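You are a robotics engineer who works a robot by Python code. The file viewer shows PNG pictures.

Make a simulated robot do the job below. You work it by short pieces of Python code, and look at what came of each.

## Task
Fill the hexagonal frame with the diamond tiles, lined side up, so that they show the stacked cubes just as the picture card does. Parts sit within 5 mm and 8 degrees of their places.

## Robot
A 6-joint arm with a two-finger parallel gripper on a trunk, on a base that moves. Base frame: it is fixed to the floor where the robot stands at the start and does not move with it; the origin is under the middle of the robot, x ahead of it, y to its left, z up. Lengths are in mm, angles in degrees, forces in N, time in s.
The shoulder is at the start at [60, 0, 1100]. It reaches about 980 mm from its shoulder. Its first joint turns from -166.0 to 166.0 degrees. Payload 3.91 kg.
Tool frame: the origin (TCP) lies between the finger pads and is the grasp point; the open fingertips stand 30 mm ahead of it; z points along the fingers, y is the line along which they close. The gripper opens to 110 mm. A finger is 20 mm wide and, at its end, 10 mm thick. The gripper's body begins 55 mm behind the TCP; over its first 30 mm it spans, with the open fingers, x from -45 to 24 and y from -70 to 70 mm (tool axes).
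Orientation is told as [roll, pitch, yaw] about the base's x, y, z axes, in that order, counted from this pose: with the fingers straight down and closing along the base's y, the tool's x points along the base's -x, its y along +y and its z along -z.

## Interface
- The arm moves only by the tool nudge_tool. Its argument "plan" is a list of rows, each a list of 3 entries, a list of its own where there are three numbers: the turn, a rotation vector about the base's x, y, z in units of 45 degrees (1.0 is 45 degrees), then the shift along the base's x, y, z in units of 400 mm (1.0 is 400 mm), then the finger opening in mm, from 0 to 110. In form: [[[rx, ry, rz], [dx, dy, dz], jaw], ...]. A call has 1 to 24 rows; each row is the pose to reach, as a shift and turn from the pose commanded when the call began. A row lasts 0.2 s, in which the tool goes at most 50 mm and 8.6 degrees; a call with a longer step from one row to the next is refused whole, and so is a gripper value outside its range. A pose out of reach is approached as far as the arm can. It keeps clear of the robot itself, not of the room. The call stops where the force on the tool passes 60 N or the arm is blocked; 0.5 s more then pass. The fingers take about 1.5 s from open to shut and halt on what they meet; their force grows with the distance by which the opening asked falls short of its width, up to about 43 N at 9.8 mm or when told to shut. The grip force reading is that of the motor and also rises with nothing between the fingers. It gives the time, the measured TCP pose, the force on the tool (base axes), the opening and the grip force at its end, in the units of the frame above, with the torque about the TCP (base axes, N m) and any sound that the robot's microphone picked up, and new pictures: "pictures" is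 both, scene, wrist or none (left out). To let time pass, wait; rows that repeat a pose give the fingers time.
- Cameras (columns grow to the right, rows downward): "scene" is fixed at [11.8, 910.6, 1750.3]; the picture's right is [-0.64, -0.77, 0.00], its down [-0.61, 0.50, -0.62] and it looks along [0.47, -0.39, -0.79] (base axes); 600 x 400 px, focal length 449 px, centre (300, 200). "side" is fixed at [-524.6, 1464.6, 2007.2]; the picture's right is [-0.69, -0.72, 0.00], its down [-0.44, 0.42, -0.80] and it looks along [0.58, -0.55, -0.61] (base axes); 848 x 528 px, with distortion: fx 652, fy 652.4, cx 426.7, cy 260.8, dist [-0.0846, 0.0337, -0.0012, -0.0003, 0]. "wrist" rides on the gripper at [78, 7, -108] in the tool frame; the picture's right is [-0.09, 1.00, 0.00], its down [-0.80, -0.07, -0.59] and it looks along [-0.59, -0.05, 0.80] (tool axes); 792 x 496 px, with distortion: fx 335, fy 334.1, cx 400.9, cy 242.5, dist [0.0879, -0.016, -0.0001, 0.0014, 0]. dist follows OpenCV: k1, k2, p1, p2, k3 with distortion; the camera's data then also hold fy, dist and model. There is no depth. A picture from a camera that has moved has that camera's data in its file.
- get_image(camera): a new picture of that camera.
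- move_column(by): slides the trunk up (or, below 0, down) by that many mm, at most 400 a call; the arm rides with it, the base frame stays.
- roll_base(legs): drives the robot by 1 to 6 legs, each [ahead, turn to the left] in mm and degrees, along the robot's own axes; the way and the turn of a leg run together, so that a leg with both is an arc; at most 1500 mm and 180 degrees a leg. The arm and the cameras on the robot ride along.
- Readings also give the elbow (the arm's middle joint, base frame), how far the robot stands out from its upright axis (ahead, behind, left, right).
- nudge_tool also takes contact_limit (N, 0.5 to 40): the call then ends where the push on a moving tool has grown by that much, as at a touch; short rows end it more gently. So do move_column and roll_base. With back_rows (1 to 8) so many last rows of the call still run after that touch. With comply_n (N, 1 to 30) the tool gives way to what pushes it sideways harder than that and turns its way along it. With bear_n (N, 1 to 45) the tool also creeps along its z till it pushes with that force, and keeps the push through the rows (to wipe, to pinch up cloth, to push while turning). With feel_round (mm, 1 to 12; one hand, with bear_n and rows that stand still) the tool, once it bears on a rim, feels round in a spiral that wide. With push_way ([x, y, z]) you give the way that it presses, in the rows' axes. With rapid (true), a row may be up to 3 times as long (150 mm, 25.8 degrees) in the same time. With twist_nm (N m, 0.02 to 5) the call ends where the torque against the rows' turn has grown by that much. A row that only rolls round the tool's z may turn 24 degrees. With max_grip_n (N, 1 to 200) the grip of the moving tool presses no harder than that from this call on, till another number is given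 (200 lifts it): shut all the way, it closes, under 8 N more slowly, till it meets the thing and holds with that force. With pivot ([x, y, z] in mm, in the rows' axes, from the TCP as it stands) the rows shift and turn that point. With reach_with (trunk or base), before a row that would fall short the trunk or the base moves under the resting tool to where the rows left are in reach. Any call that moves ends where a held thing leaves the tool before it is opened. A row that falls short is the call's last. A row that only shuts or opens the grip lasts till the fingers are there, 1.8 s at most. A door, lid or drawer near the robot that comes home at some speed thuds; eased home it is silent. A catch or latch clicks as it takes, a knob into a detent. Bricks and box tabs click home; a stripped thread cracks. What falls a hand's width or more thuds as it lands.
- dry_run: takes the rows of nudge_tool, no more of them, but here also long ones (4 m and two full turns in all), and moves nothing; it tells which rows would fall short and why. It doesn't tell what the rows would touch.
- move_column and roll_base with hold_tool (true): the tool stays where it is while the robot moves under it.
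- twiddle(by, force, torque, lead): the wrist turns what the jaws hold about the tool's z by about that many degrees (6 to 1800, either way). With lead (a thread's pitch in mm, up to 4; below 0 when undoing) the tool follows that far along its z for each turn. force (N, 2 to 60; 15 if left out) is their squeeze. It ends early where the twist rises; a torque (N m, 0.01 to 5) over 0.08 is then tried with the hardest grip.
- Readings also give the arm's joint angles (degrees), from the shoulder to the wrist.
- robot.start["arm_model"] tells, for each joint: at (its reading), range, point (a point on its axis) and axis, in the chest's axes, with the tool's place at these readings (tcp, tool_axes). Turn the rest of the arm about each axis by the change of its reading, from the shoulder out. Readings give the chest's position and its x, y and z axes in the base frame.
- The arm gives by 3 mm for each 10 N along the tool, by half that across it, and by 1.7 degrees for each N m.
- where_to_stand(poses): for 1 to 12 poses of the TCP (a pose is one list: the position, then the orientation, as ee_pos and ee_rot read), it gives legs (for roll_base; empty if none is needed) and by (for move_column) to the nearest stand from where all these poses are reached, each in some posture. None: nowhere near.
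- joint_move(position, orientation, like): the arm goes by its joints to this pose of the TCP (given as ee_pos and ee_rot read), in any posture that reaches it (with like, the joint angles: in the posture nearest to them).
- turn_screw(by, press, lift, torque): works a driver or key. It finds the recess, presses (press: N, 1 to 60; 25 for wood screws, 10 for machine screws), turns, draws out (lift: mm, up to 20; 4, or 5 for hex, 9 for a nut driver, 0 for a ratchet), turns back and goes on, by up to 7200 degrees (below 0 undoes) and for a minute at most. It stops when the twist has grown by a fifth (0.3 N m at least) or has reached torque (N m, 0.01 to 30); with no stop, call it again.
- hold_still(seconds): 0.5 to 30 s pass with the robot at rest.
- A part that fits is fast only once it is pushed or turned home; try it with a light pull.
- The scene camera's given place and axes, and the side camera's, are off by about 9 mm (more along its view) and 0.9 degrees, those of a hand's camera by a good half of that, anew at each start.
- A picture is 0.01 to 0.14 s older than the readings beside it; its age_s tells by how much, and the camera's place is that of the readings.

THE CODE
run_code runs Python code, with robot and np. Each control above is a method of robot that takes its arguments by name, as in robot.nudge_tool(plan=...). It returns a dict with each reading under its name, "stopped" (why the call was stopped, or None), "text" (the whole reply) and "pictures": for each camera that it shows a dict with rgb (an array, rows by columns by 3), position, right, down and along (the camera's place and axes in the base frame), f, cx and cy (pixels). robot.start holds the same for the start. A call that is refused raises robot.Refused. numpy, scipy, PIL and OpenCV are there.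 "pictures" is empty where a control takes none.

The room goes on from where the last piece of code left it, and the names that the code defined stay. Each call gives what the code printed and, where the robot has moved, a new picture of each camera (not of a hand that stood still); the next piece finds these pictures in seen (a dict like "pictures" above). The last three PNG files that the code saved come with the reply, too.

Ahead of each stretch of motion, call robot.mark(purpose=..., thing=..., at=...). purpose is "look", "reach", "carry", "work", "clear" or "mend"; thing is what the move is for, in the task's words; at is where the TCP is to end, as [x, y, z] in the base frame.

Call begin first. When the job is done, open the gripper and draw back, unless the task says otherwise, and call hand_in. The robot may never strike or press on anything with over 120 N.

Request:
begin()

```text
The code runs in /workdir/runs/start0.
time_s: 0.0
ee_pos: [430.1, 22.4, 1055.1]
ee_rot: [0.0, 0.0, 0.0]
ft_force: [-0.3, -0.3, 0.6]
ft_torque: [0.02, 0.03, -0.02]
finger_gap: 110.1
gripper_force: 0.0
joint angles: [-3.5, 6.0, 0.0, 128.6, 0.0, 45.4, 3.5]
elbow: [138.8, 5.8, 1492.9]
trunk travel left (down, up): [-525.0, 85.0]
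robot x, y, heading: [-0.6, -0.3, -0.0]
stands out: [477.0, 260.0, 275.0, 263.0]
chest position: [0.4, -0.2, 1098.7]
chest axes: [[1.0, 0.0, -0.0001], [0.0, 1.0, 0.0], [0.0001, 0.0, 1.0]]
at 0 s; pictures: scene, wrist, side
```

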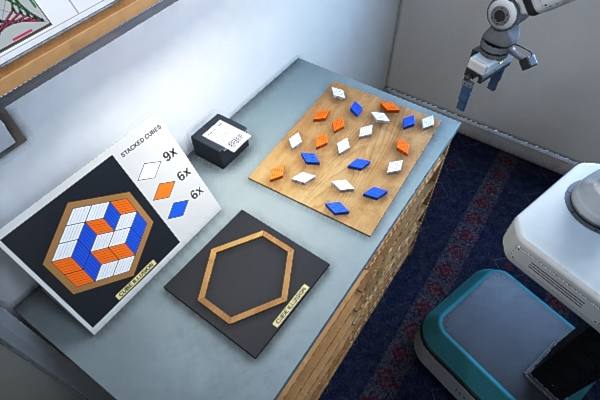

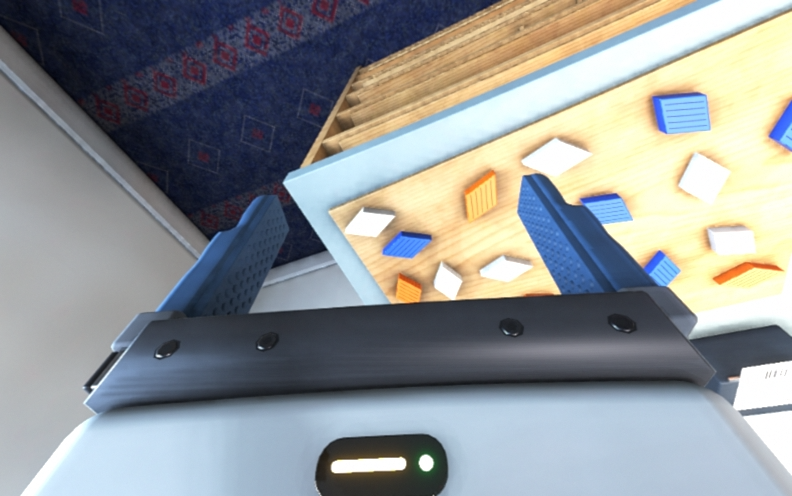

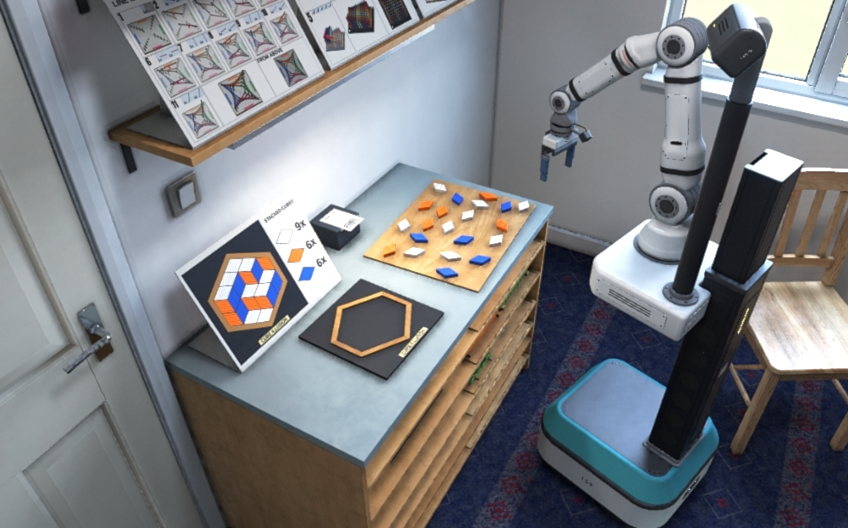

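```python
import cv2, json
from PIL import Image
S=robot.start
for k,v in S.items():
    if k!='pictures': print(k,':',v)
for c,p in S['pictures'].items():
    print(c,{k:(v if k!='rgb' else v.shape) for k,v in p.items()})
    Image.fromarray(p['rgb']).save(f'{c}0.png')
def crop(img,box,s,name):
    x0,y0,x1,y1=box
    im=cv2.resize(img[y0:y1,x0:x1],None,fx=s,fy=s,interpolation=cv2.INTER_CUBIC)
    Image.fromarray(im).save(name)
crop(S['pictures']['scene']['rgb'],(0,110,230,340),5,'card.png')
crop(S['pictures']['scene']['rgb'],(240,70,450,245),6,'tiles.png')
crop(S['pictures']['side']['rgb'],(170,160,560,390),3,'sidec.png')
```

```text
stopped : None
text : time_s: 0.0
ee_pos: [430.1, 22.4, 1055.1]
ee_rot: [0.0, 0.0, 0.0]
ft_force: [-0.3, -0.3, 0.6]
ft_torque: [0.02, 0.03, -0.02]
finger_gap: 110.1
gripper_force: 0.0
joint angles: [-3.5, 6.0, 0.0, 128.6, 0.0, 45.4, 3.5]
elbow: [138.8, 5.8, 1492.9]
trunk travel left (down, up): [-525.0, 85.0]
robot x, y, heading: [-0.6, -0.3, -0.0]
stands out: [477.0, 260.0, 275.0, 263.0]
chest position: [0.4, -0.2, 1098.7]
chest axes: [[1.0, 0.0, -0.0001], [0.0, 1.0, 0.0], [0.0001, 0.0, 1.0]]
time_s : 0.0
ee_pos : [430.1, 22.4, 1055.1]
ee_rot : [0.0, 0.0, 0.0]
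ft_force : [-0.3, -0.3, 0.6]
ft_torque : [0.02, 0.03, -0.02]
finger_gap : 110.1
gripper_force : 0.0
joint angles : [-3.5, 6.0, 0.0, 128.6, 0.0, 45.4, 3.5]
elbow : [138.8, 5.8, 1492.9]
trunk travel left (down, up) : [-525.0, 85.0]
robot x, y, heading : [-0.6, -0.3, -0.0]
stands out : [477.0, 260.0, 275.0, 263.0]
chest position : [0.4, -0.2, 1098.7]
chest axes : [[1.0, 0.0, -0.0001], [0.0, 1.0, 0.0], [0.0001, 0.0, 1.0]]
arm_model : {'at': [-3.49, 6.03, 0.0, 128.6, 0.0, 45.38, 3.49], 'range': [[-164.0, 164.0], [-84.0, 118.0], [0.0, 0.0], [2.0, 147.0], [-164.0, 164.0], [-115.0, 115.0], [-172.0, 172.0]], 'point': [[59.9, 0.0, -159.8], [59.9, 0.0, 0.2], [72.5, 0.7, 119.5], [139.3, 4.8, 394.0], [250.0, 11.6, 337.7], [428.7, 22.5, 161.0], [428.7, 22.5, 91.0]], 'axis': [[0.0001, 0.0, -1.0], [-0.0609, 0.9981, 0.0], [0.0, 0.0, 0.0], [-0.0609, 0.9981, 0.0], [0.7105, 0.0433, -0.7024], [-0.0609, 0.9981, 0.0], [0.0001, 0.0, -1.0]], 'slides': [False, False, False, False, False, False, False], 'tcp': [428.7, 22.5, -44.0], 'tool_axes': [[-1.0, 0.0, -0.0001], [0.0, 1.0, 0.0], [0.0001, 0.0, -1.0]]}
scene {'position': array([  11.8,  910.6, 1750.3]), 'right': array([-0.6367, -0.7711,  0.    ]), 'down': array([-0.6079,  0.502 , -0.6152]), 'along': array([ 0.4744, -0.3917, -0.7884]), 'f': 448.6, 'cx': 300.0, 'cy': 200.0, 'age_s': 0.041, 'rgb': (400, 600, 3)}
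wrist {'position': array([ 350.9,   29.8, 1164.4]), 'right': array([ 0.0873,  0.9962, -0.    ]), 'down': array([ 0.8012, -0.0702,  0.5942]), 'along': array([ 0.5919, -0.0518, -0.8043]), 'f': 335.0, 'cx': 400.9, 'cy': 242.5, 'fy': 334.1, 'dist': array([ 0.0879, -0.016 , -0.0001,  0.0014,  0.    ]), 'model': 'radial', 'age_s': 0.052, 'rgb': (496, 792, 3)}
side {'position': array([-524.6, 1464.6, 2007.2]), 'right': array([-0.69  , -0.7238,  0.    ]), 'down': array([-0.4383,  0.4179, -0.7958]), 'along': array([ 0.576 , -0.5491, -0.6056]), 'f': 652.0, 'cx': 426.7, 'cy': 260.8, 'fy': 652.4, 'dist': array([-0.0846,  0.0337, -0.0012, -0.0003,  0.    ]), 'model': 'radial', 'age_s': 0.073, 'rgb': (528, 848, 3)}
at 0 s; pictures: card.png, tiles.png, sidec.png
```

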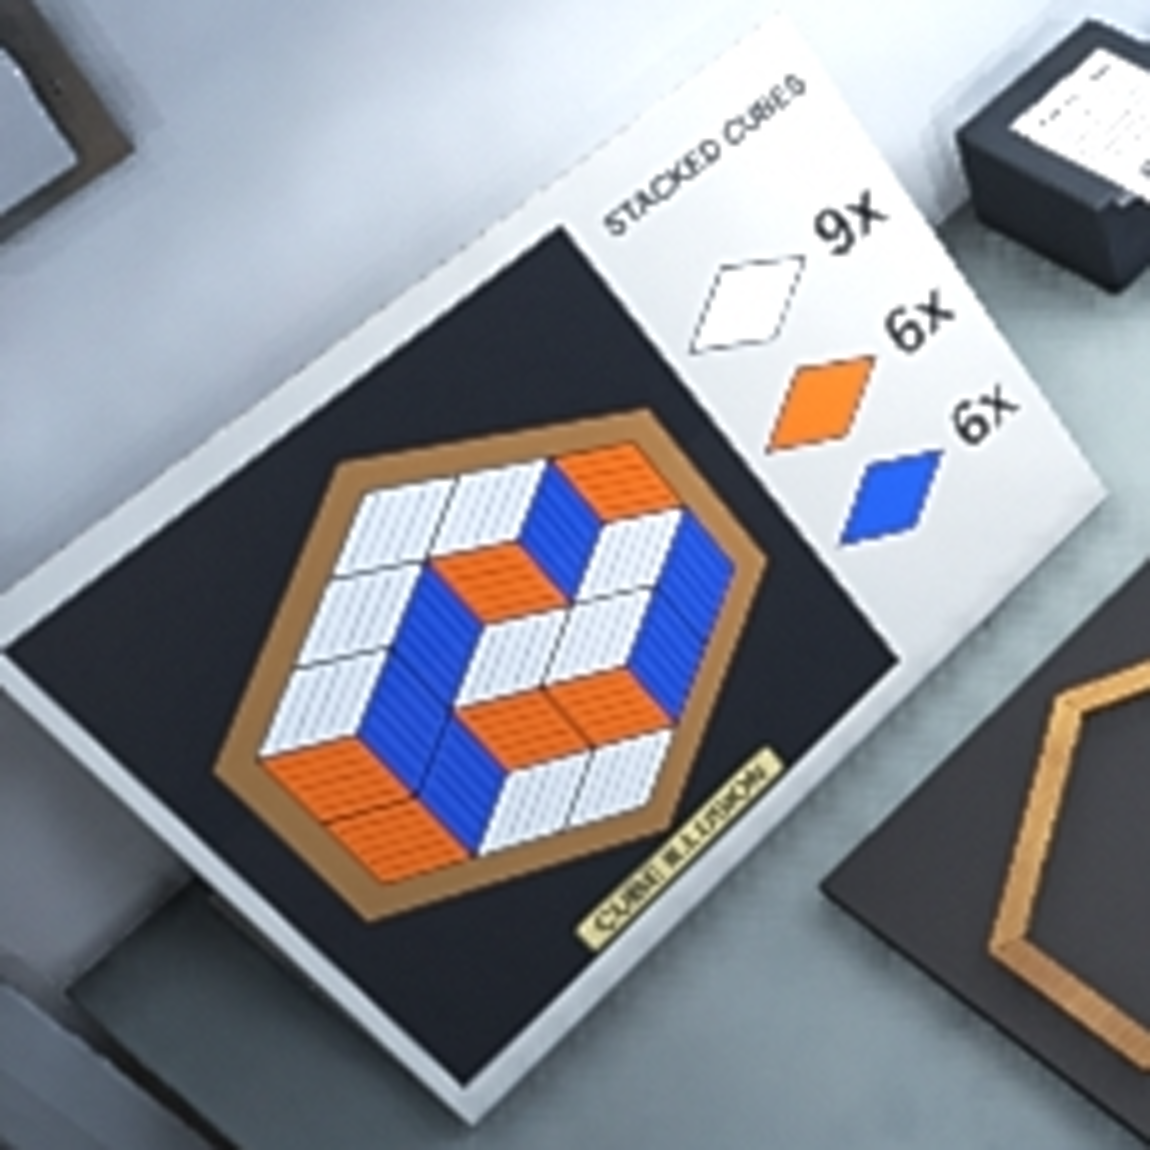

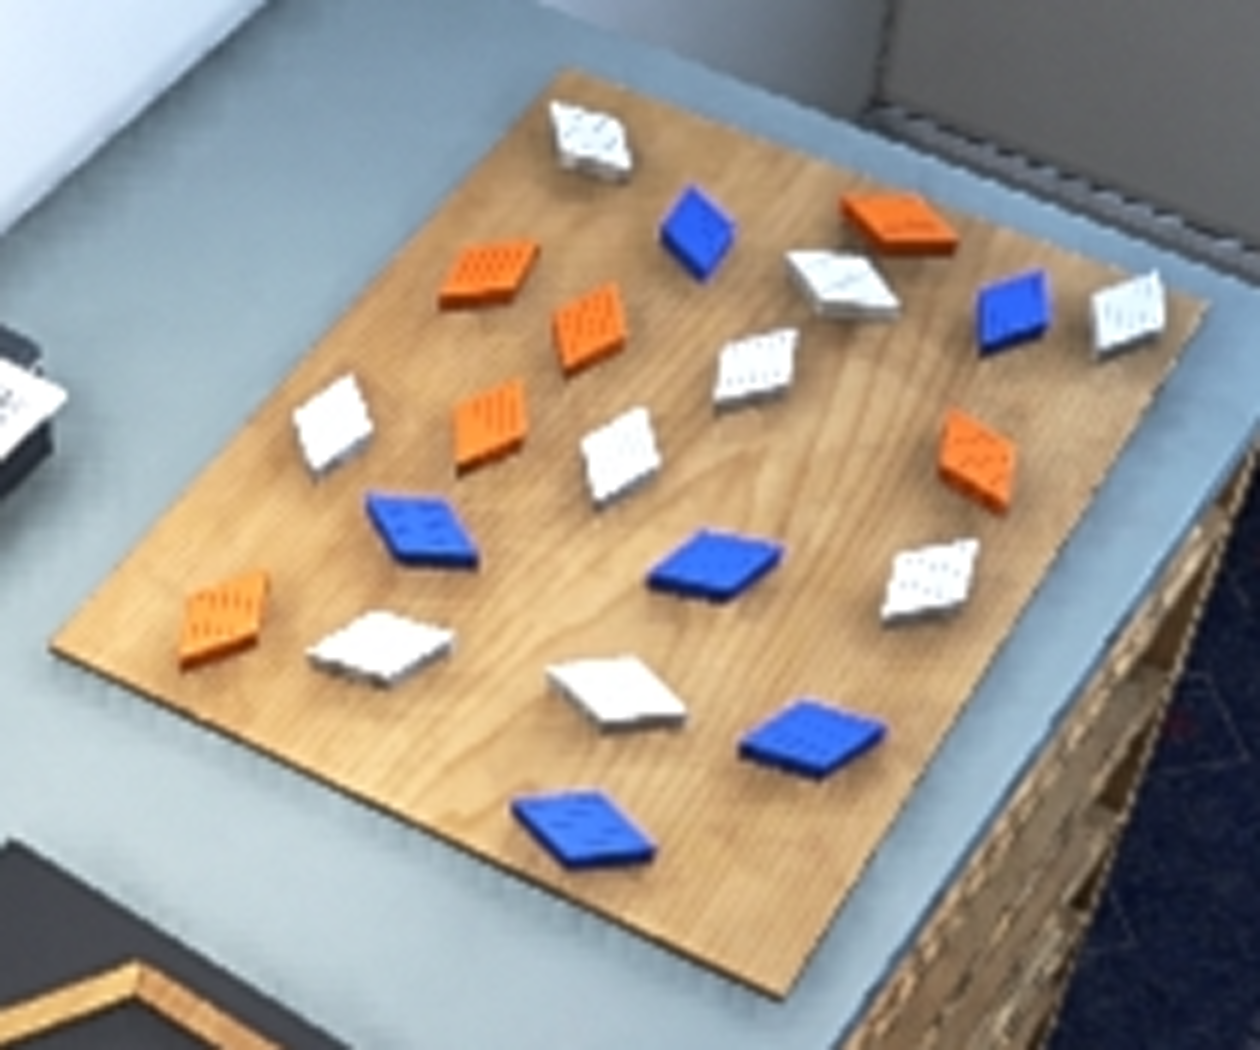

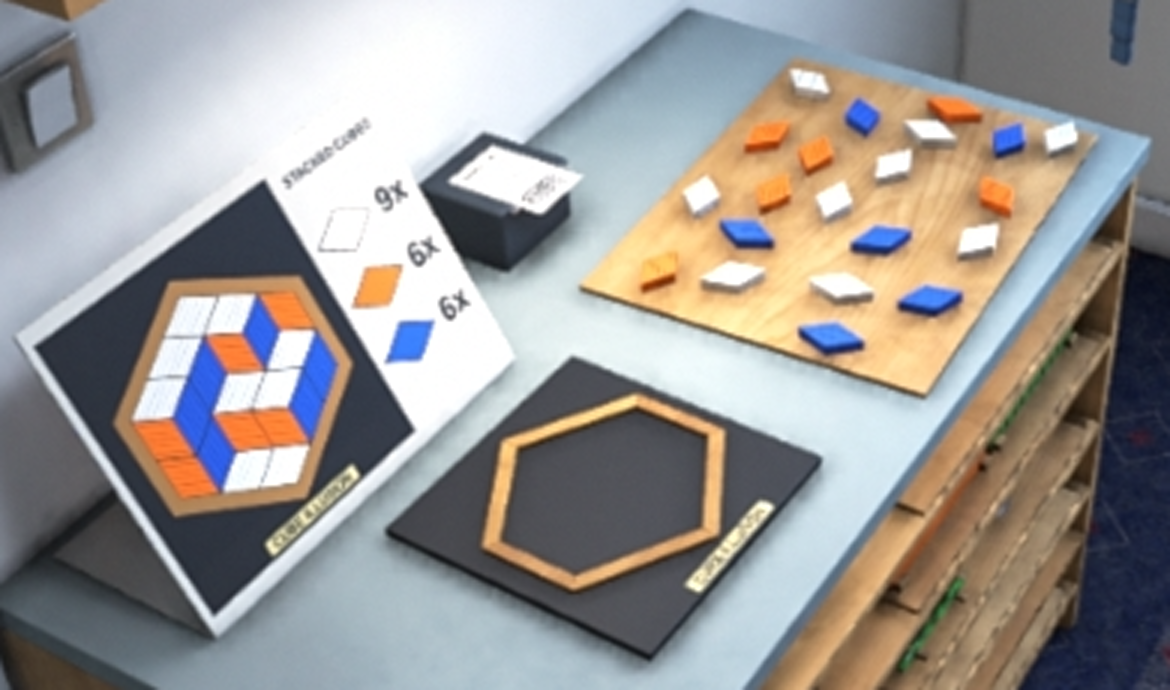

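```python
P0=S['pictures']
def Kof(p):
    return np.array([[p['f'],0,p['cx']],[0,p.get('fy',p['f']),p['cy']],[0,0,1.]]), np.array(p.get('dist',np.zeros(5)),float)
def Rof(p):
    R=np.array([p['right'],p['down'],p['along']],float)
    u,s,vt=np.linalg.svd(R); return u@vt
def rays(p,uv):
    K,d=Kof(p)
    uv=np.array(uv,float).reshape(-1,1,2)
    n=cv2.undistortPointsIter(uv,K,d,None,None,(cv2.TERM_CRITERIA_COUNT|cv2.TERM_CRITERIA_EPS,50,1e-9)).reshape(-1,2)
    v=np.c_[n,np.ones(len(n))]@Rof(p)
    return v/np.linalg.norm(v,axis=1,keepdims=True)
def onplane(p,uv,z):
    v=rays(p,uv); o=np.array(p['position'],float)
    return o+v*((z-o[2])/v[:,2])[:,None]
def proj(p,X):
    K,d=Kof(p); X=np.array(X,float).reshape(-1,3)
    c=(X-p['position'])@Rof(p).T
    x=c[:,0]/c[:,2]; y=c[:,1]/c[:,2]; r2=x*x+y*y
    k=1+d[0]*r2+d[1]*r2*r2+d[4]*r2**3
    xd=x*k+2*d[2]*x*y+d[3]*(r2+2*x*x); yd=y*k+d[2]*(r2+2*y*y)+2*d[3]*x*y
    return np.c_[K[0,0]*xd+K[0,2],K[1,1]*yd+K[1,2]]
def tri(obs):
    A=np.zeros((3,3));b=np.zeros(3)
    for p,uv in obs:
        v=rays(p,uv)[0];M=np.eye(3)-np.outer(v,v);A+=M;b+=M@p['position']
    X=np.linalg.solve(A,b)
    return X,[np.round(proj(p,X)[0]-uv,1) for p,uv in obs]
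crop(P0['wrist']['rgb'],(320,60,792,320),3,'w.png')
crop(P0['scene']['rgb'],(155,200,340,365),6,'fr.png')
crop(P0['side']['rgb'],(355,165,545,300),6,'st.png')
sc,sd,wr=P0['scene'],P0['side'],P0['wrist']
def c2(x,y,o,s): return (o[0]+(x+.5)/s-.5,o[1]+(y+.5)/s-.5)
for a,b,w in [((1210,300),(1097,138),(329,211)),((1130,313),(1060,135),(370,222)),((1013,310),(1008,137),(408,245)),((978,458),(996,193),(482,195)),((930,578),(978,238),(557,157)),((813,733),(930,296),(683,113))]:
    print(tri([(sc,c2(*a,(240,70),6)),(sd,c2(*b,(170,160),3)),(wr,w)]))
```

```text
(array([538.01077234, -63.02069543, 842.01696929]), [array([-2.8, -2.8]), array([3.6, 1.8]), array([3.6, 0.1])])
(array([552.65438793, -17.33350613, 853.22822909]), [array([-2.5, -3.8]), array([4.1, 3.3]), array([4.5, 2.6])])
(array([593.86172204,  21.149101  , 847.53415367]), [array([-2.6, -3.5]), array([4.1, 3.5]), array([3.5, 3.4])])
(array([537.68628903, 105.87273432, 841.08886975]), [array([-2.6, -3.4]), array([4. , 3.5]), array([3.7, 3.6])])
(array([501.33943101, 177.4076901 , 837.61815841]), [array([-2.7, -3.6]), array([3.7, 3.3]), array([3.7, 2. ])])
(array([472.49021288, 282.00131808, 833.34792558]), [array([-2.8, -3.6]), array([3.6, 3.4]), array([4.5, 1.9])])
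at 0 s; pictures: w.png, fr.png, st.png
```

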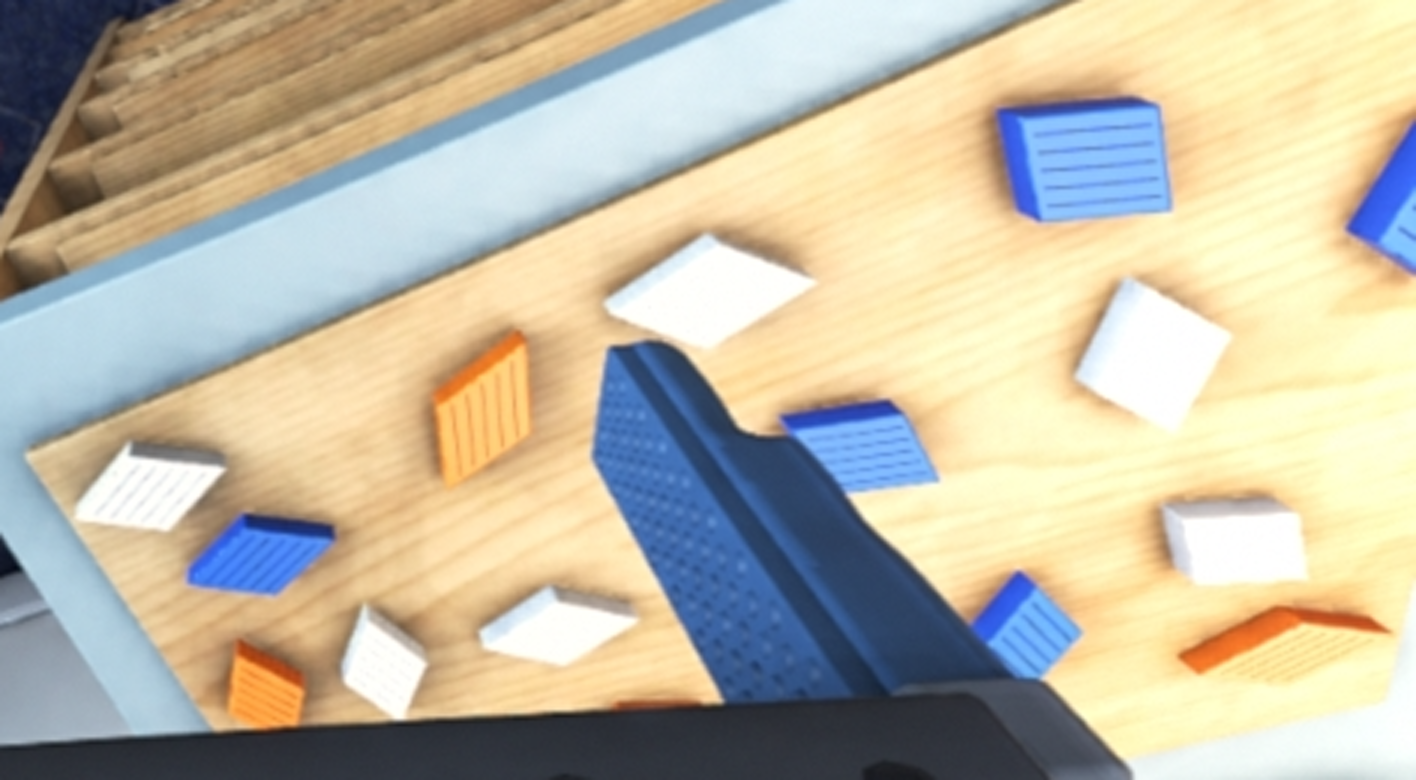

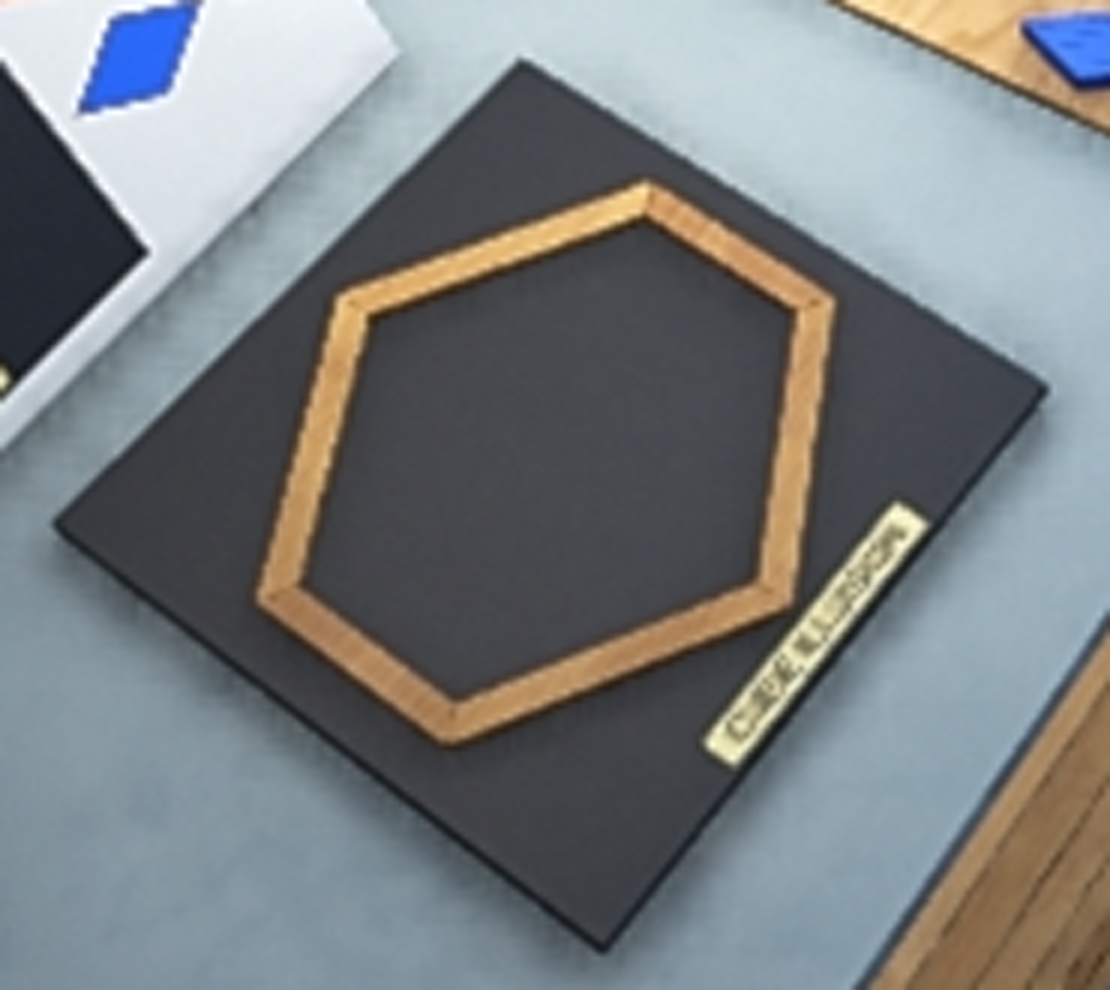

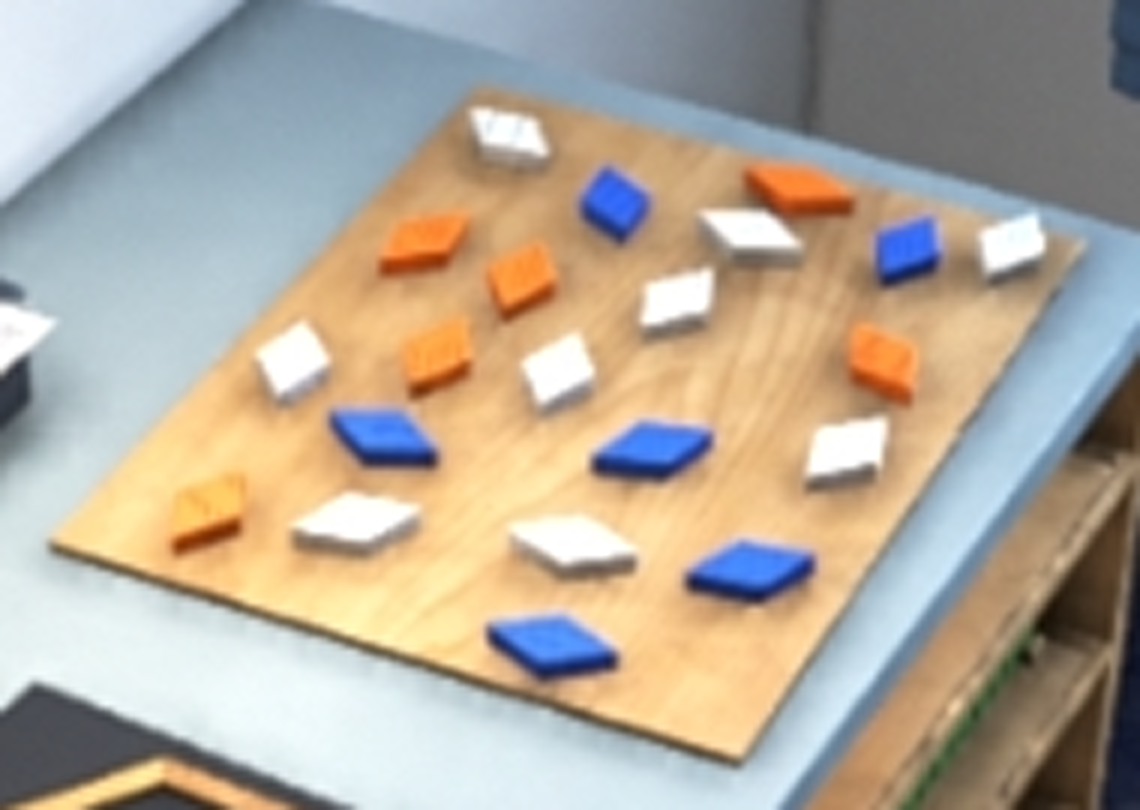

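```python
from scipy.optimize import least_squares
from scipy.spatial.transform import Rotation as Rot
np.set_printoptions(precision=2,suppress=True,linewidth=160)
# tile centres (silhouette) in zoomed crops: colour, scene, side, wrist(crop) 
TL=[('W',(591,141),(510,137),None),('B',(697,233),(615,203),None),('O',(899,223),(798,189),(266,690)),('W',(843,285),(750,235),(384,661)),
('B',(1013,312),(908,250),(261,554)),('W',(1129,316),(1011,247),(151,486)),('O',(489,273),(424,242),None),('O',(589,328),(522,279),None),
('W',(755,370),(676,303),(558,625)),('O',(977,460),(883,362),(481,409)),('W',(333,427),(293,363),None),('O',(490,426),(437,356),None),
('W',(621,457),(558,374),None),('B',(422,531),(384,437),None),('B',(715,566),(652,449),None),('W',(929,582),(846,454),(710,290)),
('O',(224,618),(208,513),(1285,643)),('W',(380,648),(356,522),(1235,541)),('W',(616,693),(573,545),(1152,353)),('B',(812,738),(750,570),(1085,159)),('B',(583,829),(552,645),None)]
obs=[] # (cam, point idx, uv)
pts=[];grp=[]
def addp(g,a,b,w):
    i=len(pts); o=[]
    if a is not None:o.append((0,i,np.array(a)))
    if b is not None:o.append((1,i,np.array(b)))
    if w is not None:o.append((2,i,np.array(w)))
    obs.extend(o); pts.append(onplane(sc,a,840)[0][:2]); grp.append(g)
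for c,a,b,w in TL: addp(0,c2(*a,(240,70),6),c2(*b,(355,165),6),None if w is None else c2(*w,(320,60),3))
for a,b,w in [((1210,300),(1087,240),(27,453)),((568,66),(480,88),None),((50,648),(50,543),(1388,700)),((783,995),(741,758),None)]:
    addp(1,c2(*a,(240,70),6),c2(*b,(355,165),6),None if w is None else c2(*w,(320,60),3))
for a,b in [((521,58),(573,356)),((1048,387),(823,458)),((604,945),(650,654)),((53,521),(386,530))]:
    addp(2,c2(*a,(155,200),6),c2(*b,(170,160),3),None)
for a,b in [((649,179),(637,393)),((836,299),(725,429)),((793,603),(720,537)),((449,745),(575,590)),((256,600),(482,545)),((336,296),(502,439))]:
    addp(3,c2(*a,(155,200),6),c2(*b,(170,160),3),None)
addp(4,(460.5,122),(553,206),(283.5,182)); addp(4,(299,58),(399.5,162.5),None)
cams=[sc,sd,wr]
def adj(p,d):
    q=dict(p); R=Rof(p)@Rot.from_rotvec(np.radians(d[3:6])).as_matrix().T
    q['right'],q['down'],q['along']=R; q['position']=np.array(p['position'])+d[:3]; return q
n=len(pts)
def res(x):
    cs=[adj(cams[i],x[6*i:6*i+6]) for i in range(3)]; zs=x[18:23]; P=x[23:].reshape(-1,2)
    r=[]
    for c,i,uv in obs: r.extend((proj(cs[c],[*P[i],zs[grp[i]]])[0]-uv)/0.5)
    for i,s in enumerate([1,1,.55]): r.extend(x[6*i:6*i+3]/(6*s)); r.extend(x[6*i+3:6*i+6]/(.55*s))
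    return np.array(r)
x0=np.r_[np.zeros(18),[840,835,835,840,830],np.ravel(pts)]
f=least_squares(res,x0,loss='soft_l1')
x=f.x; print(x[:18].reshape(3,6),x[18:23],np.sqrt(np.mean(f.fun**2)))
PP=x[23:].reshape(-1,2)
for i in range(n): print(i,grp[i],TL[i][0] if i<21 else '',PP[i])
scA,sdA,wrA=[adj(cams[i],x[6*i:6*i+6]) for i in range(3)]
def ortho(p,z,x0,x1,y0,y1,s):
    # top view: up = +x, left = +y
    xs=np.arange(x1,x0,-1/s); ys=np.arange(y1,y0,-1/s)
    X,Y=np.meshgrid(xs,ys,indexing='ij')
    uv=proj(p,np.c_[X.ravel(),Y.ravel(),np.full(X.size,z)]).astype(np.float32).reshape(*X.shape,2)
    return cv2.remap(p['rgb'],uv[...,0],uv[...,1],cv2.INTER_CUBIC)
Image.fromarray(ortho(scA,x[18]+3,150,1000,-150,1000,1.2)).save('top.png')
```

```text
[[-3.13  1.42  1.67  0.48 -0.32  0.78]
 [ 1.72  0.12 -2.37  0.54  0.41 -0.18]
 [ 0.34 -0.46  0.18 -0.11  0.05 -0.06]] [812.45 803.48 804.85 814.15 793.21] 0.39309555711355554
0 0 W [850.59  88.63]
1 0 B [759.05  95.81]
2 0 O [696.53   8.98]
3 0 W [681.91  65.87]
4 0 B [613.22  12.9 ]
5 0 W [574.08 -29.98]
6 0 O [804.76 200.81]
7 0 O [740.63 188.18]
8 0 W [665.51 144.55]
9 0 O [550.32 104.51]
10 0 W [767.74 333.11]
11 0 O [719.2 273. ]
12 0 W [662.51 237.83]
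13 0 B [685.57 343.93]
14 0 B [581.08 251.47]
15 0 W [509.43 182.08]
16 0 O [700.47 450.7 ]
17 0 W [641.01 405.77]
18 0 W [551.14 339.88]
19 0 B [477.42 289.8 ]
20 0 B [504.02 402.83]
21 1  [559.36 -80.31]
22 1  [914.98  48.8 ]
23 1  [746.88 519.06]
24 1  [390.32 390.85]
25 2  [662.97 596.3 ]
26 2  [392.6  525.14]
27 2  [322.73 792.97]
28 2  [591.49 864.95]
29 3  [569.87 593.79]
30 3  [474.56 569.19]
31 3  [378.57 664.9 ]
32 3  [414.08 796.27]
33 3  [508.76 821.24]
34 3  [604.58 726.14]
35 4  [ 521.28 -128.43]
36 4  [1103.73   49.31]
at 0 s; pictures: top.png
```

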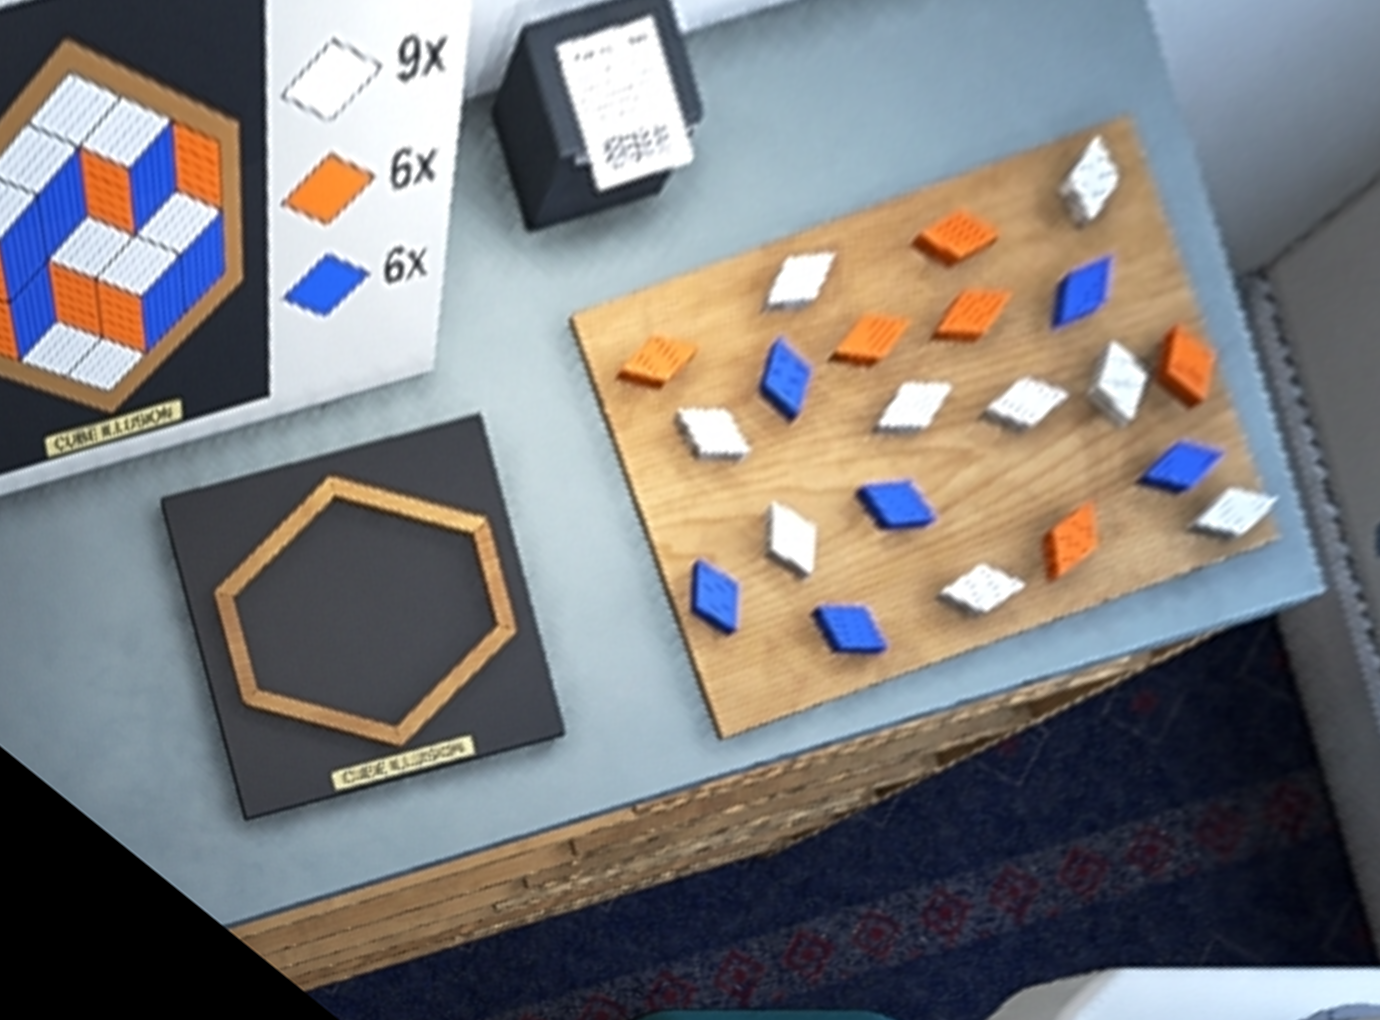

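```python
# rectify card from its dark square
src=np.float32([c2(*q,(0,110),5) for q in [(3,652),(562,225),(899,659),(465,1087)]])
H=cv2.getPerspectiveTransform(src,np.float32([[50,50],[850,50],[850,850],[50,850]]))
Image.fromarray(cv2.warpPerspective(sc['rgb'],H,(1200,900),flags=cv2.INTER_CUBIC)).save('cardr.png')
poses=[[850,88,845,0,0,0],[850,88,900,0,0,0],[574,-30,845,0,0,0],[520,790,845,0,0,0],[520,790,900,0,0,0],[580,720,900,0,0,0],[430,780,900,0,0,0],[477,290,845,0,0,0]]
r=robot.where_to_stand(poses=poses); print(r['text'])
for a,b in [((0,100),(190,165))]: pass
for z in (0,150,250):
    pass
Image.fromarray(np.hstack([ortho(sdA,250,-700,700,-700,700,0.55),ortho(sdA,0,-700,700,-700,700,0.55)])).save('floor.png')
crop(sd['rgb'],(500,0,848,528),2.2,'rob.png')
```

```text
legs: [[0.0, 71.6], [237.2, 0.0], [0.0, -56.6]]
by: 0.0
at 0 s; pictures: scene, wrist, side, cardr.png, floor.png, rob.png
```

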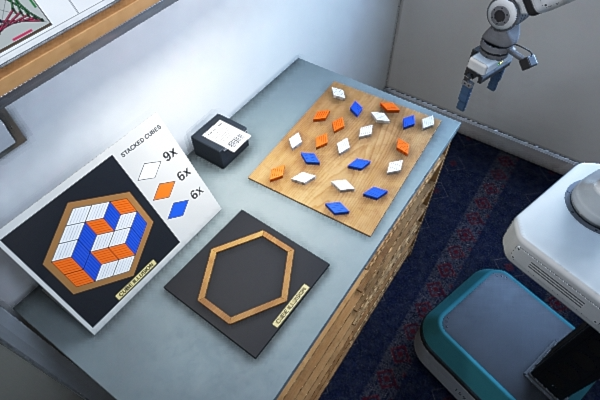

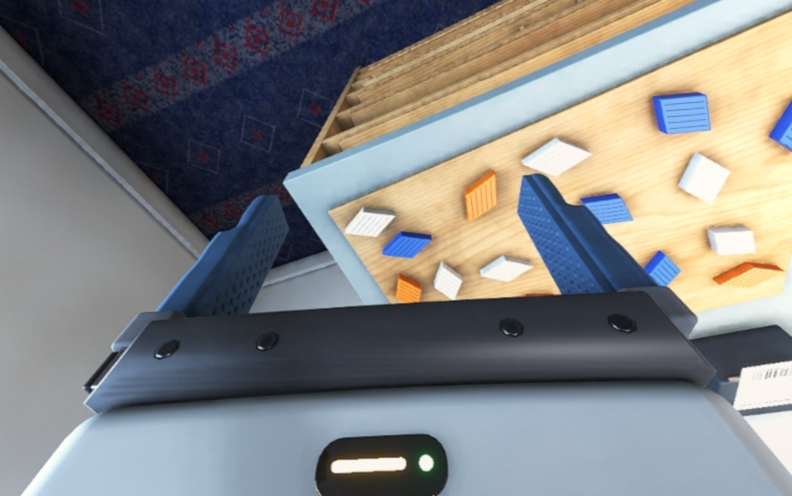

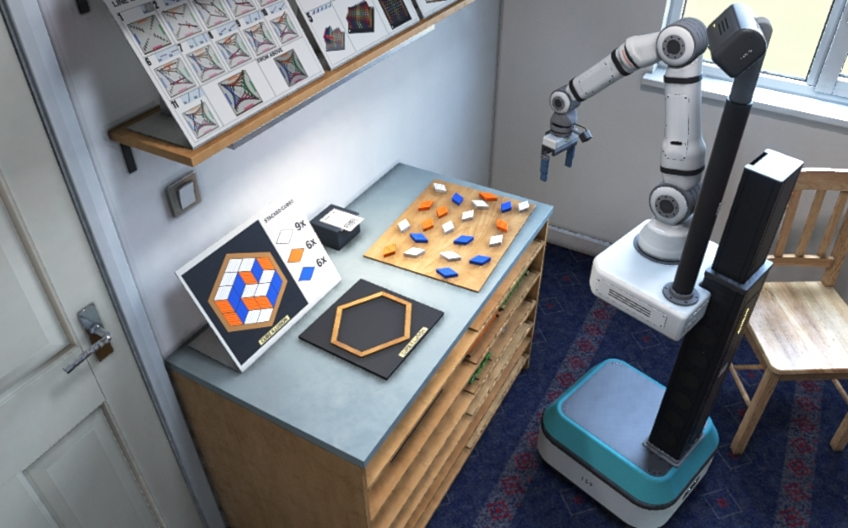

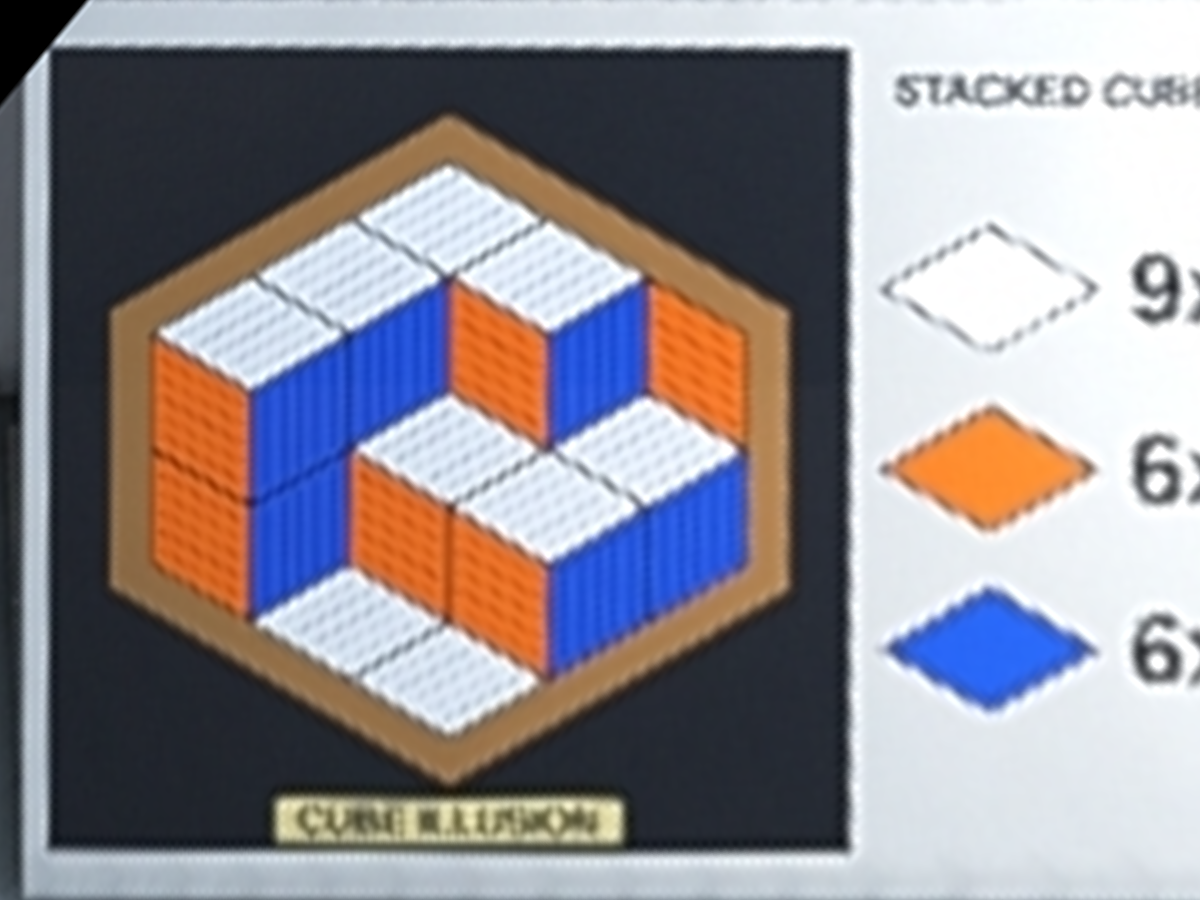

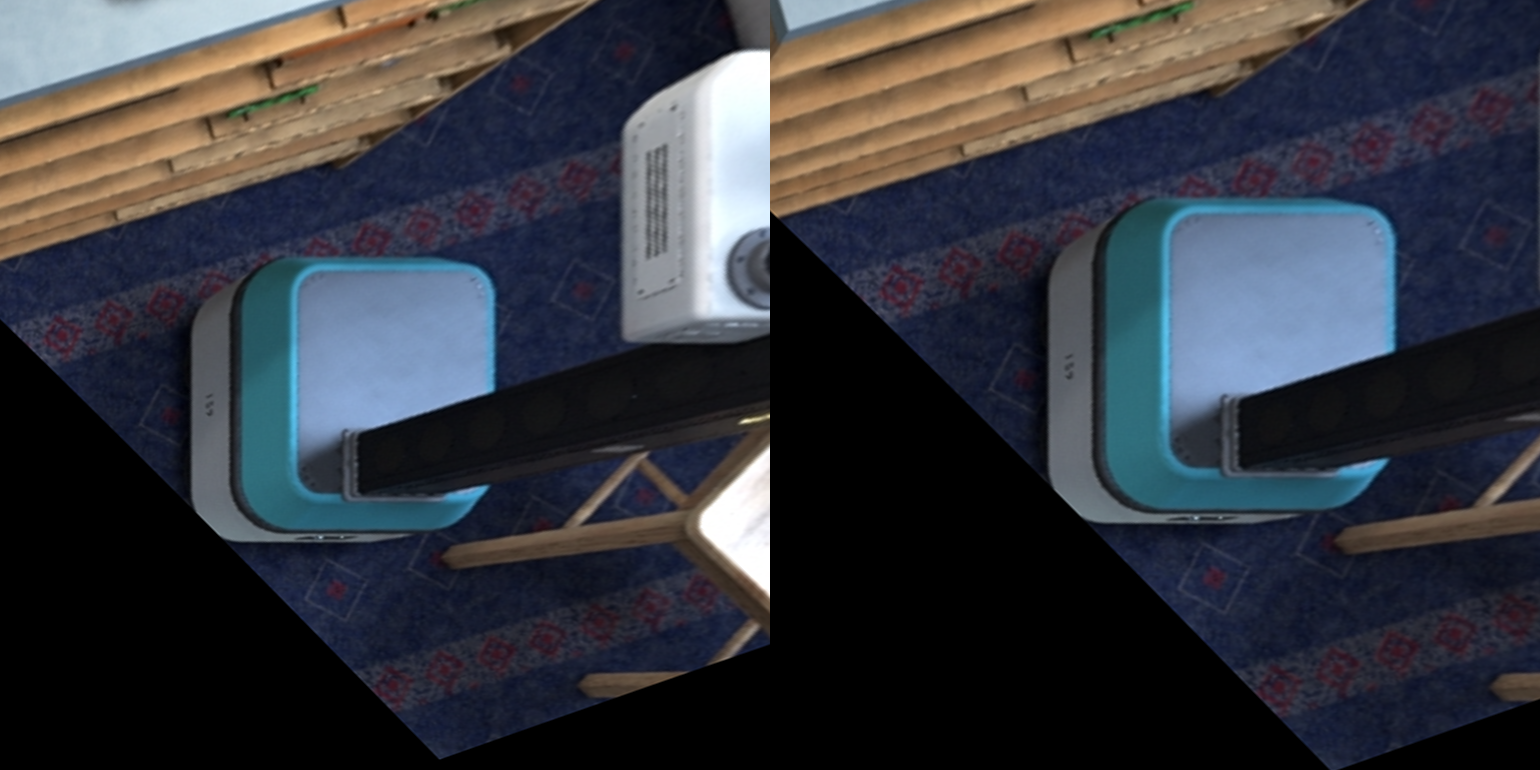

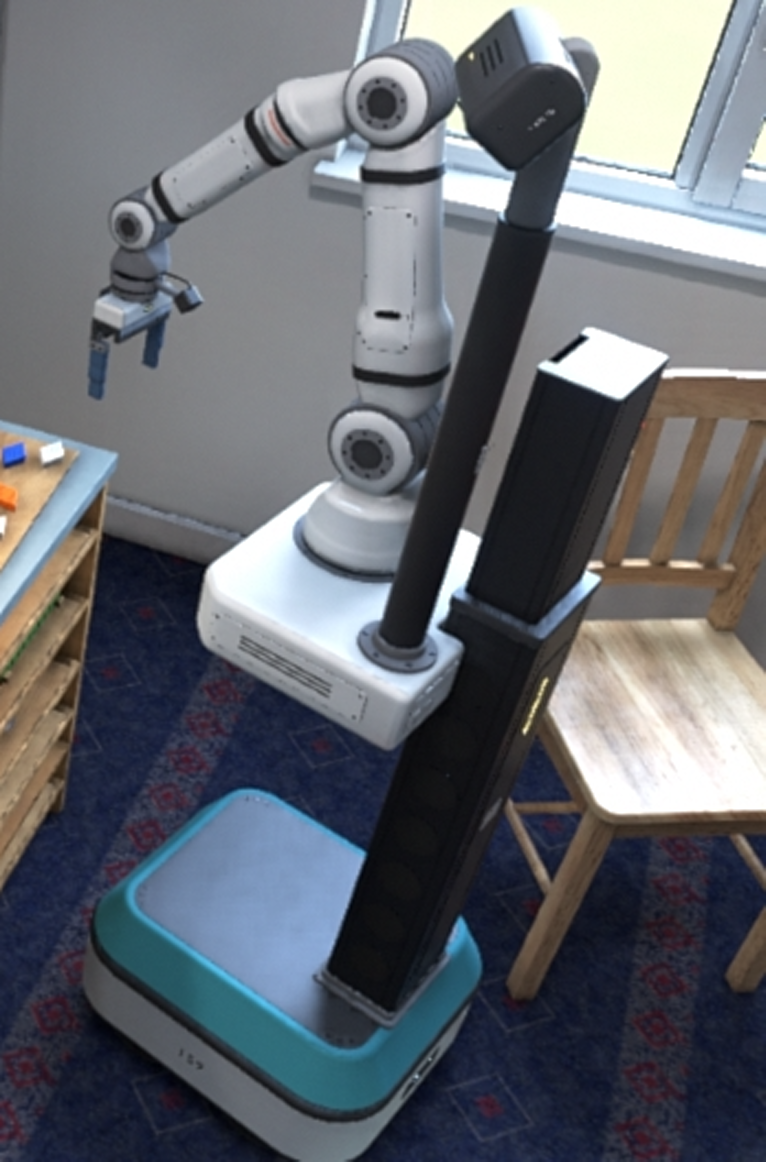

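```python
import pickle
LOG=[]
def keep(r,tag,p=None):
    p=p or r['pictures']['wrist']
    d=dict(tag=tag,pic=p,pos=np.array(r['ee_pos'],float),rot=np.array(r['ee_rot'],float),gap=r['finger_gap'],t=r['time_s'])
    LOG.append(d); return d
keep(S,'start')
g=robot.get_image(camera='wrist'); print(g.keys()); print(g['text'])
a=g['pictures']['wrist']['rgb'].astype(float); b=robot.get_image(camera='wrist')['pictures']['wrist']['rgb'].astype(float)
print(np.std(a-b),np.mean(a-b))
robot.mark(purpose='reach',thing='diamond tiles',at=[475,318,1055])
r=robot.roll_base(legs=[[0,70.6],[196,0],[0,-55.6]])
print(r['text'])
```

```text
dict_keys(['stopped', 'text', 'taken', 'pictures'])
taken
2.3337257218232312 -4.159743435701097
time_s: 7.9
ee_pos: [471.2, 332.2, 1055.4]
ee_rot: [0.0, 0.2, 15.4]
ft_force: [-0.2, 0.4, -0.2]
ft_torque: [0.03, 0.0, -0.03]
finger_gap: 110.1
gripper_force: 0.0
joint angles: [-3.6, 6.1, 0.0, 128.5, -0.1, 45.5, 3.6]
elbow: [199.0, 236.2, 1491.9]
trunk travel left (down, up): [-525.0, 85.0]
robot x, y, heading: [61.4, 198.5, 15.2]
stands out: [478.0, 260.0, 275.0, 263.0]
chest position: [63.3, 195.4, 1100.4]
chest axes: [[0.9642, 0.265, -0.0003], [-0.265, 0.9642, 0.0001], [0.0003, 0.0, 1.0]]
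at 8 s; pictures: scene, wrist, side
```

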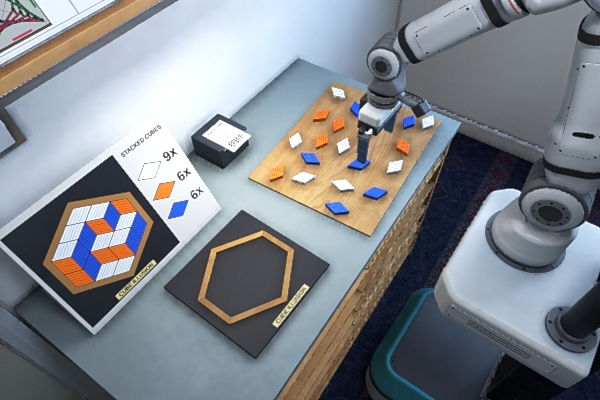

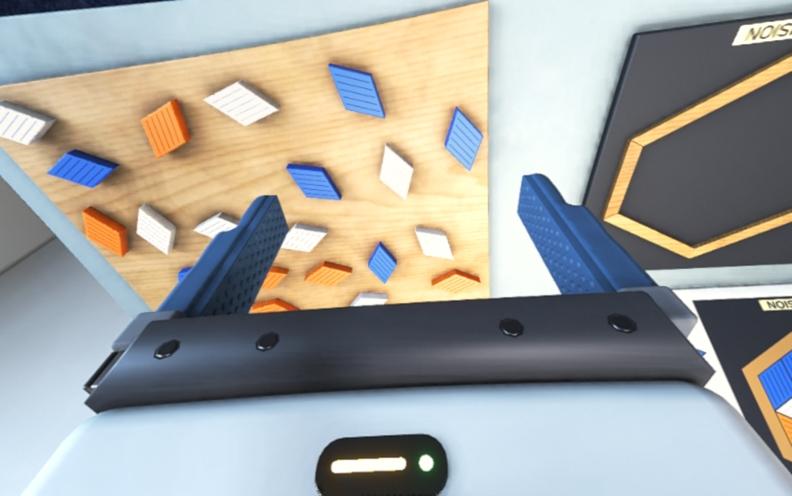

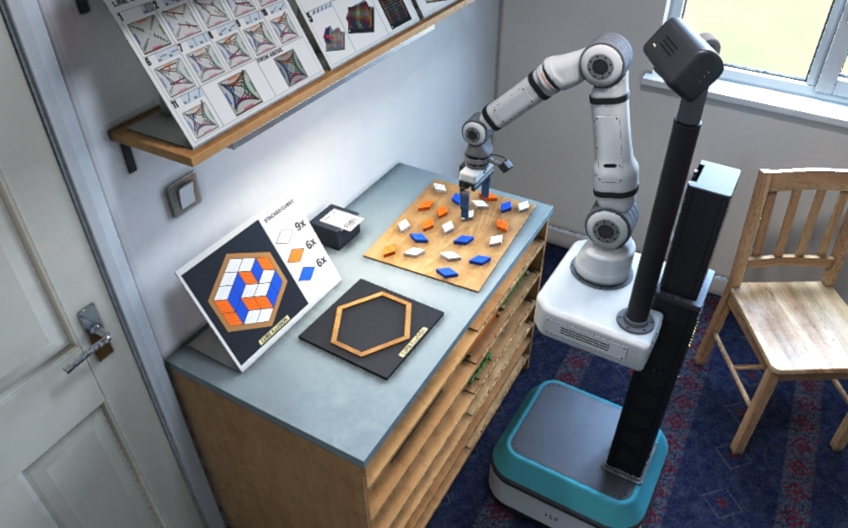

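```python
def avgpic(cam='wrist',n=4):
    ps=[robot.get_image(camera=cam)['pictures'][cam] for _ in range(n)]
    p=dict(ps[-1]); p['f32']=np.mean([q['rgb'].astype(np.float32) for q in ps],axis=0); p['rgb']=np.clip(p['f32']+.5,0,255).astype(np.uint8)
    return p
p1=avgpic(n=8); keep(r,'stand',p1)
print({k:v for k,v in p1.items() if k not in('rgb','f32')})
crop(p1['rgb'],(0,30,500,320),3,'w.png')
Image.fromarray(ortho(p1,817,400,800,-80,760,1.8)).save('top.png')
def Rtool(rot):
    return Rot.from_euler('xyz',rot,degrees=True).as_matrix()@np.diag([-1.,1,-1])
for d in LOG:
    Rt=Rtool(d['rot']); print(Rt.T@(d['pic']['position']-d['pos'])); print(np.round(Rof(d['pic'])@Rt,4).tolist())
```

```text
{'position': array([ 393. ,  318.1, 1163.6]), 'right': array([-0.18,  0.98, -0.  ]), 'down': array([0.79, 0.15, 0.59]), 'along': array([ 0.58,  0.11, -0.81]), 'f': 335.0, 'cx': 400.9, 'cy': 242.5, 'fy': 334.1, 'dist': array([ 0.09, -0.02, -0.  ,  0.  ,  0.  ]), 'model': 'radial', 'age_s': 0.049}
[  79.2    7.4 -109.3]
[[-0.0873, 0.9962, -0.0], [-0.8012, -0.0702, -0.5942], [-0.5919, -0.0518, 0.8043]]
[  79.51    7.17 -107.92]
[[-0.0862, 0.9963, 0.0008], [-0.8005, -0.0688, -0.5953], [-0.593, -0.0519, 0.8035]]
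at 8 s; pictures: w.png, top.png
```

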